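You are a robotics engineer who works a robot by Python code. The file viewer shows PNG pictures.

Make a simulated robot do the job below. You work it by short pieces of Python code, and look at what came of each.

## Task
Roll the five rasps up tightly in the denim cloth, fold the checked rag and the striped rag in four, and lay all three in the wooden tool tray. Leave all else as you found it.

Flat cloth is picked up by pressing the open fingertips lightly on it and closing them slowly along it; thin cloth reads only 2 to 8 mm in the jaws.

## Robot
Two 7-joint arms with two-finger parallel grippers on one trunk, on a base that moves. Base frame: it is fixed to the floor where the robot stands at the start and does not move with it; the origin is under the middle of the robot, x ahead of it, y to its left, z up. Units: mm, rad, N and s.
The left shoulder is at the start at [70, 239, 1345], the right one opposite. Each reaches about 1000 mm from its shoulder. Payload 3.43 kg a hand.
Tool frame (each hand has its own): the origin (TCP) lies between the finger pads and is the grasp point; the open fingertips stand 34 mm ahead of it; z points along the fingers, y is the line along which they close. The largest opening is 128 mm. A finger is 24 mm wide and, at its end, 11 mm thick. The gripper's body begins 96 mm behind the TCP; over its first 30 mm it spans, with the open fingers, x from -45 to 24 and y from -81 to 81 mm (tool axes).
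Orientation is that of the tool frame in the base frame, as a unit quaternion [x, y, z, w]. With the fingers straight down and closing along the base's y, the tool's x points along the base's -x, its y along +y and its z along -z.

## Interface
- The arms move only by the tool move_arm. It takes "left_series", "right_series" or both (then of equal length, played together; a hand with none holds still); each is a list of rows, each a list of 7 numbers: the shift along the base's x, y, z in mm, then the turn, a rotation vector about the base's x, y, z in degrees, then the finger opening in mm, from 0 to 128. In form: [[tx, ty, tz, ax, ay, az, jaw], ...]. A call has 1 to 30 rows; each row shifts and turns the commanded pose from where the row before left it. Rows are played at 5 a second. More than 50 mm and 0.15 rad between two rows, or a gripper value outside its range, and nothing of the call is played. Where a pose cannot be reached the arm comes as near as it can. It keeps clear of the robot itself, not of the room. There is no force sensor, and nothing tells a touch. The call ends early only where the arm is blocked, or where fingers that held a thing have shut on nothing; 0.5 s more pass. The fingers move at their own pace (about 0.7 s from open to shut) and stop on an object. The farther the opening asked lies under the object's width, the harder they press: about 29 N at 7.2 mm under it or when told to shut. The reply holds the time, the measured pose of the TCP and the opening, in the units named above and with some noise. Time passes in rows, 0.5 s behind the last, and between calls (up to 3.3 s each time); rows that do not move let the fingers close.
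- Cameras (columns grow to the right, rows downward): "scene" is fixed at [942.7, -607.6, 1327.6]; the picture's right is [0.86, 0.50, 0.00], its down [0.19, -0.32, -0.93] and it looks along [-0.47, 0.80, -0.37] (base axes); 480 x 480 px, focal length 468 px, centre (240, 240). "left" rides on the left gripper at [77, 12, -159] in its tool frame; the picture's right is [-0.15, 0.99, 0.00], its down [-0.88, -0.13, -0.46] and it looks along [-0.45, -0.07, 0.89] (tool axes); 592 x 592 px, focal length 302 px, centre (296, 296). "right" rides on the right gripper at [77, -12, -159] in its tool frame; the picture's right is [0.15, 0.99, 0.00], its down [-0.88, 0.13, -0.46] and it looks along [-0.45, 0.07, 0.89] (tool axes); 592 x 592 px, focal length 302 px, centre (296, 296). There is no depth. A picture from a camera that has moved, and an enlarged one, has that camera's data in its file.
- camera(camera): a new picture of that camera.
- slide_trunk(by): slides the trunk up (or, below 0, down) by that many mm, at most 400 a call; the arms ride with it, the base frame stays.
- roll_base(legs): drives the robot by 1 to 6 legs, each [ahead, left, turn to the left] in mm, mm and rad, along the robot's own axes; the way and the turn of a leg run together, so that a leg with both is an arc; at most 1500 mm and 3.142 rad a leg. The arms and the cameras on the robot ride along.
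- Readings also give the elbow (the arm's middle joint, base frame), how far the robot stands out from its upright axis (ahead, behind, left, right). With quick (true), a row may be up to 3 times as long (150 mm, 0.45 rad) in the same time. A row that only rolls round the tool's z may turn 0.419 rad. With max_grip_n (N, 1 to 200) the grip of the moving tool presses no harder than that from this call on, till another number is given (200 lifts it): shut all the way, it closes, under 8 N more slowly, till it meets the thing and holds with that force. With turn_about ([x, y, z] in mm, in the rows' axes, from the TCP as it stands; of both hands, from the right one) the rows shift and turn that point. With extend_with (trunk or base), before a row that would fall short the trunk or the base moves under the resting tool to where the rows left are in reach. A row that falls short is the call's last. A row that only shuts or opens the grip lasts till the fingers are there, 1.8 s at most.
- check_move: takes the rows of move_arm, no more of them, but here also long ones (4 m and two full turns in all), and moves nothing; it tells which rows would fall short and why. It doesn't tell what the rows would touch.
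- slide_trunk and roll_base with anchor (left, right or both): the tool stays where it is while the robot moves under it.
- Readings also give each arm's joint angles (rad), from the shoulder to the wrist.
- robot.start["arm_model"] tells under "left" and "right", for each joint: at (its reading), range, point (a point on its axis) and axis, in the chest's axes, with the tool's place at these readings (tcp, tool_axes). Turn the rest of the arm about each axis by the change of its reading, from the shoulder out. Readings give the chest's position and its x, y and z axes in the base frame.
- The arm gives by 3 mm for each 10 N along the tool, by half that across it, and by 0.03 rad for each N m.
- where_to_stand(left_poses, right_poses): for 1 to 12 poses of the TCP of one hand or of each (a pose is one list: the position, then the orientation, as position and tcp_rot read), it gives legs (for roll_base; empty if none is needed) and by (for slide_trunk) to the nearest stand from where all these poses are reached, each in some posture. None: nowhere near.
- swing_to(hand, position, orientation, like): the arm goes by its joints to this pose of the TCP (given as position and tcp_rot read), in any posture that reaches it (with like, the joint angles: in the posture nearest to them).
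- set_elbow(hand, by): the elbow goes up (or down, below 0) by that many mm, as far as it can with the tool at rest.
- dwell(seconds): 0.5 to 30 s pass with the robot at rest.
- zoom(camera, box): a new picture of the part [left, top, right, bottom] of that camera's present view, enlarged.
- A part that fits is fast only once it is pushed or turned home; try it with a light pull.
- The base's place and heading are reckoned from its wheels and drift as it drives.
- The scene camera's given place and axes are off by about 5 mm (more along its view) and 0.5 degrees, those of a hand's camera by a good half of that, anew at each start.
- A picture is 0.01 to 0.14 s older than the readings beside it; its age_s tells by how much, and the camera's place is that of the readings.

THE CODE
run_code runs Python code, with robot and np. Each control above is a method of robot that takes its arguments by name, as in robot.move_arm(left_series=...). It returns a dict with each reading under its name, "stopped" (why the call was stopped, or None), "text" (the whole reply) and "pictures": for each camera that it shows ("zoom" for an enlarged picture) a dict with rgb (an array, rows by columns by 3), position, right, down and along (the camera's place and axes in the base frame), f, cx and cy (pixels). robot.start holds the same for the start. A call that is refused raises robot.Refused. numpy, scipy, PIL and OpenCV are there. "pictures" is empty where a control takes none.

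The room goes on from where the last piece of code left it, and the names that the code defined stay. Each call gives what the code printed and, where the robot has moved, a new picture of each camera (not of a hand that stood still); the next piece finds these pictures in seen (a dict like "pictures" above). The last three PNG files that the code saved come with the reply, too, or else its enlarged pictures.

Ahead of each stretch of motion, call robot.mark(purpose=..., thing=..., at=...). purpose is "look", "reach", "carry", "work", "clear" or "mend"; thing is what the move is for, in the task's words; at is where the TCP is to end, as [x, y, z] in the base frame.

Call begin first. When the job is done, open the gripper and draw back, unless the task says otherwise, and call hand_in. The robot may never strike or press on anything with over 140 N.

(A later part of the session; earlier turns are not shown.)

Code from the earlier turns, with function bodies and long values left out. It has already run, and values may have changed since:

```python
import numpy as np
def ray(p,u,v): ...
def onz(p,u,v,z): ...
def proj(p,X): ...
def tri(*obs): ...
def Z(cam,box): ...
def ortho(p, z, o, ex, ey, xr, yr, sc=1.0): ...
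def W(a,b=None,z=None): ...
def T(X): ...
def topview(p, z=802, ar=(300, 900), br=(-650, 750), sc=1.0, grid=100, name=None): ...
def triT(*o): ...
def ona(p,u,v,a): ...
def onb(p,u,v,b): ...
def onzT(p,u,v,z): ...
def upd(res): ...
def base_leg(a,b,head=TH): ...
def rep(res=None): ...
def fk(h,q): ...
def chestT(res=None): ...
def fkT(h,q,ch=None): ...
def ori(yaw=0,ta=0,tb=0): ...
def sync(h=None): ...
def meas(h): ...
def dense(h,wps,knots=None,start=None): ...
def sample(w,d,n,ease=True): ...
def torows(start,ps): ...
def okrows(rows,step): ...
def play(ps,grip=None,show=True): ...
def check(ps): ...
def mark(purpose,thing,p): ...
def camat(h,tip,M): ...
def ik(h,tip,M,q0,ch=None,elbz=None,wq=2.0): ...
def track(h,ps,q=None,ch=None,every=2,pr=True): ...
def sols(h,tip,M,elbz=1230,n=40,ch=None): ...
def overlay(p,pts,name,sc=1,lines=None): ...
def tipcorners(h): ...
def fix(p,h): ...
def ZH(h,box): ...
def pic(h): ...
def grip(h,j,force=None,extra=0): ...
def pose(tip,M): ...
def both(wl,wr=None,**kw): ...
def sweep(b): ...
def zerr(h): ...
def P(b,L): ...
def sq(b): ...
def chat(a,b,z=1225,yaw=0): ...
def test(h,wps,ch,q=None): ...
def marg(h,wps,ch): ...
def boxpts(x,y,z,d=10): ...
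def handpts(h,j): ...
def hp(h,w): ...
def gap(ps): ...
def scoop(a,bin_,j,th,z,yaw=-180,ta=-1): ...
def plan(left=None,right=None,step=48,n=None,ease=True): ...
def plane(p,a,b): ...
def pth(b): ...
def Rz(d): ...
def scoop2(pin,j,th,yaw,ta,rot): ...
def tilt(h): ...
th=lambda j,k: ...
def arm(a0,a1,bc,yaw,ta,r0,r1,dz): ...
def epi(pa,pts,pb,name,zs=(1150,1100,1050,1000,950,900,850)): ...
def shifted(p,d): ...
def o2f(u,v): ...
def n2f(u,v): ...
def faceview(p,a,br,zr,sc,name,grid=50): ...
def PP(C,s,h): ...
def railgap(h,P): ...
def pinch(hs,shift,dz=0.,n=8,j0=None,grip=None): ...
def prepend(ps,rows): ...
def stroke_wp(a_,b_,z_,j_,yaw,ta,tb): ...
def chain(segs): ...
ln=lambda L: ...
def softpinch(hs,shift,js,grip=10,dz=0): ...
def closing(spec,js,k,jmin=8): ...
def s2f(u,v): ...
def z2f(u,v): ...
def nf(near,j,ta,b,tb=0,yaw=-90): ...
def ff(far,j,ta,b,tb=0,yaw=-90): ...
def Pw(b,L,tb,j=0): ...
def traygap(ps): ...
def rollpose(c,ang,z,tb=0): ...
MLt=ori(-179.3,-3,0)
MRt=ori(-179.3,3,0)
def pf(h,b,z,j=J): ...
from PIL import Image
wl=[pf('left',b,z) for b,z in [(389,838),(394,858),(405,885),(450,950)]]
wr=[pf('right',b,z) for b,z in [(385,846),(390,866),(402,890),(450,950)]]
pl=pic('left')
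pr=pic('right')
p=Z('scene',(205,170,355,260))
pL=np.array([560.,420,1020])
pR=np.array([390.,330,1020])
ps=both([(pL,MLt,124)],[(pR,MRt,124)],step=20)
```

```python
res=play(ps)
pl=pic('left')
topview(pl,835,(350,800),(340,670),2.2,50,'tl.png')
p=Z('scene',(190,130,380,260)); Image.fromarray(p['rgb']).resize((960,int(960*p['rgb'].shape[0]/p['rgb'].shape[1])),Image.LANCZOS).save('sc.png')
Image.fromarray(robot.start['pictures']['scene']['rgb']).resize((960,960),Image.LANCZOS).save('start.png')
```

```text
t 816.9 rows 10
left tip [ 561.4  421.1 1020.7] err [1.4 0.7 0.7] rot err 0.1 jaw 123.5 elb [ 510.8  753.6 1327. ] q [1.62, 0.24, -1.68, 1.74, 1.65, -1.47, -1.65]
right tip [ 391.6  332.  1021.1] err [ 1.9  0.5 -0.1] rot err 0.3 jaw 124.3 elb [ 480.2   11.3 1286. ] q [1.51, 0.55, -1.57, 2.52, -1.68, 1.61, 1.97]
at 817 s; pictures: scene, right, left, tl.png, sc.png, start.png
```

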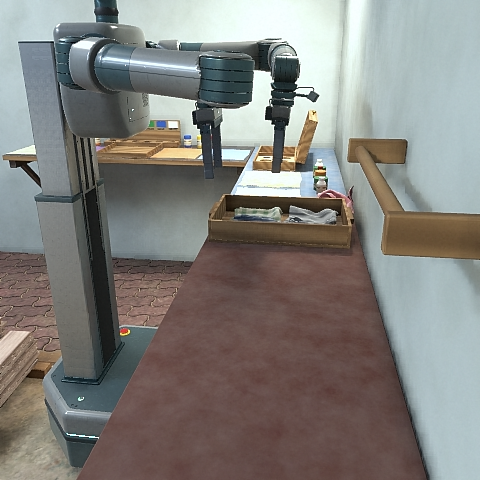

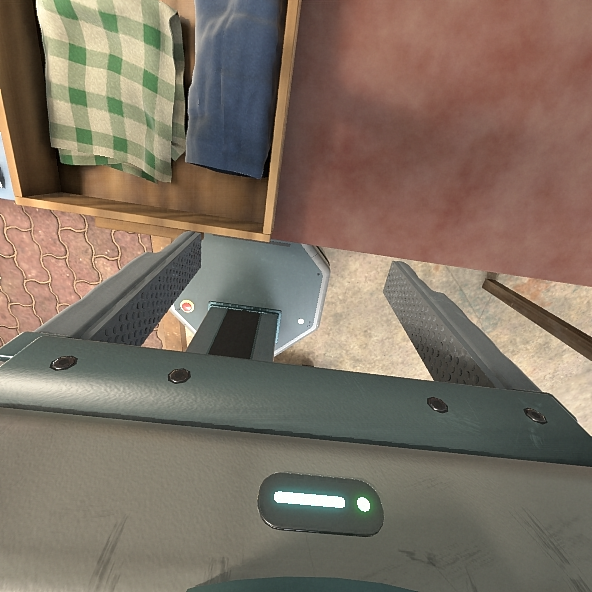

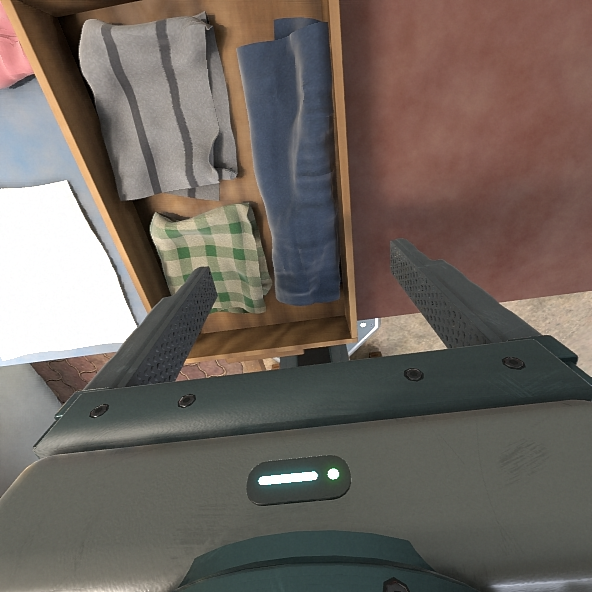

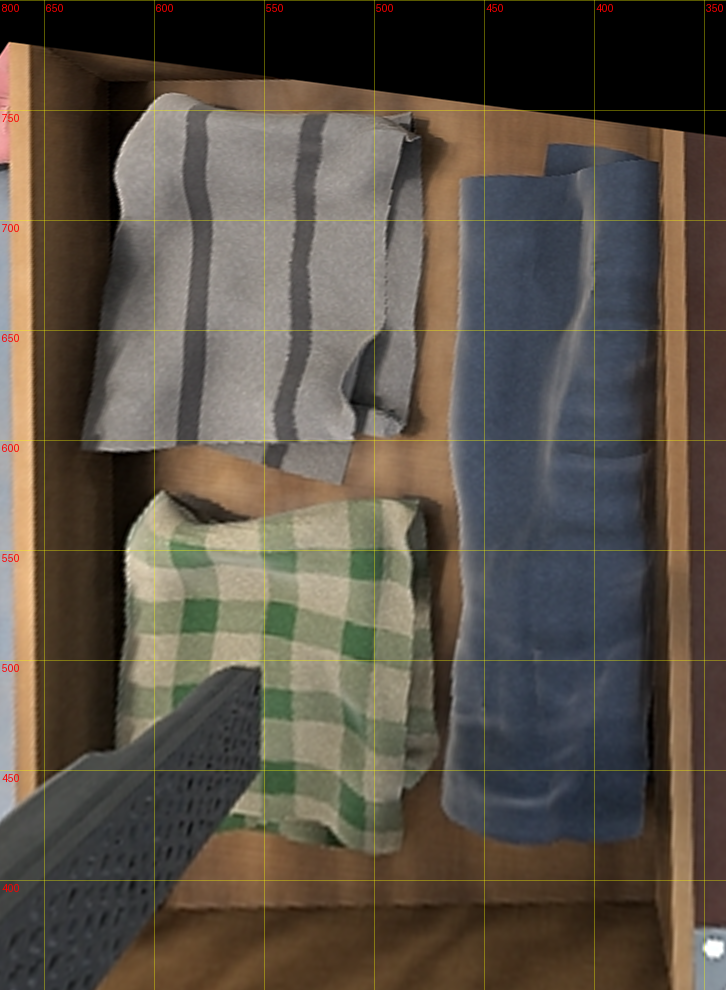

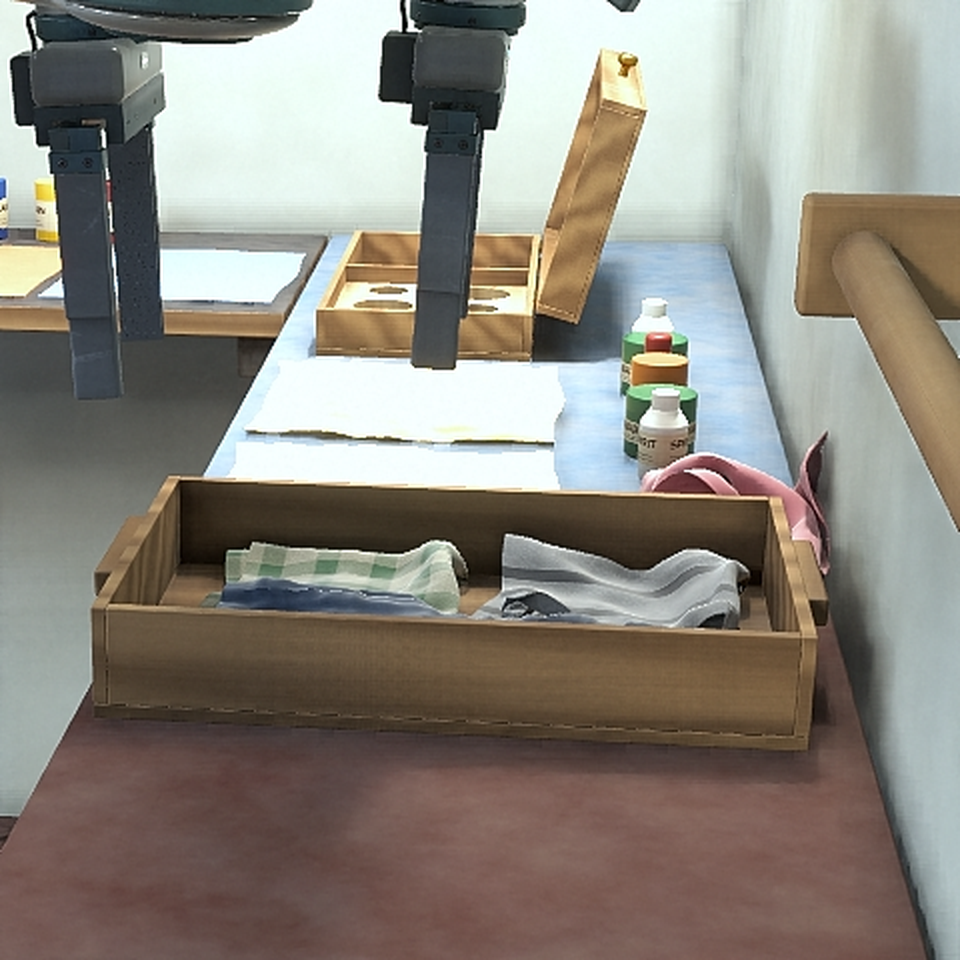

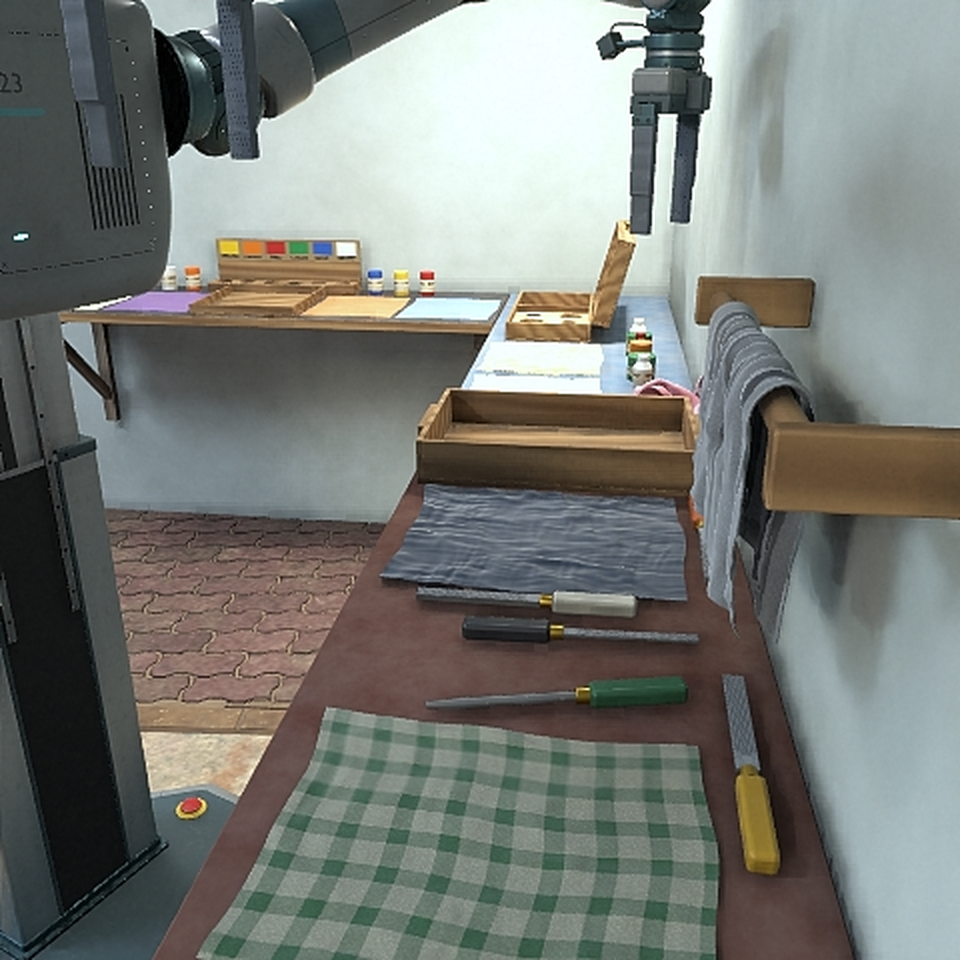

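Request:
hand_in()

```text
Handed in.
```

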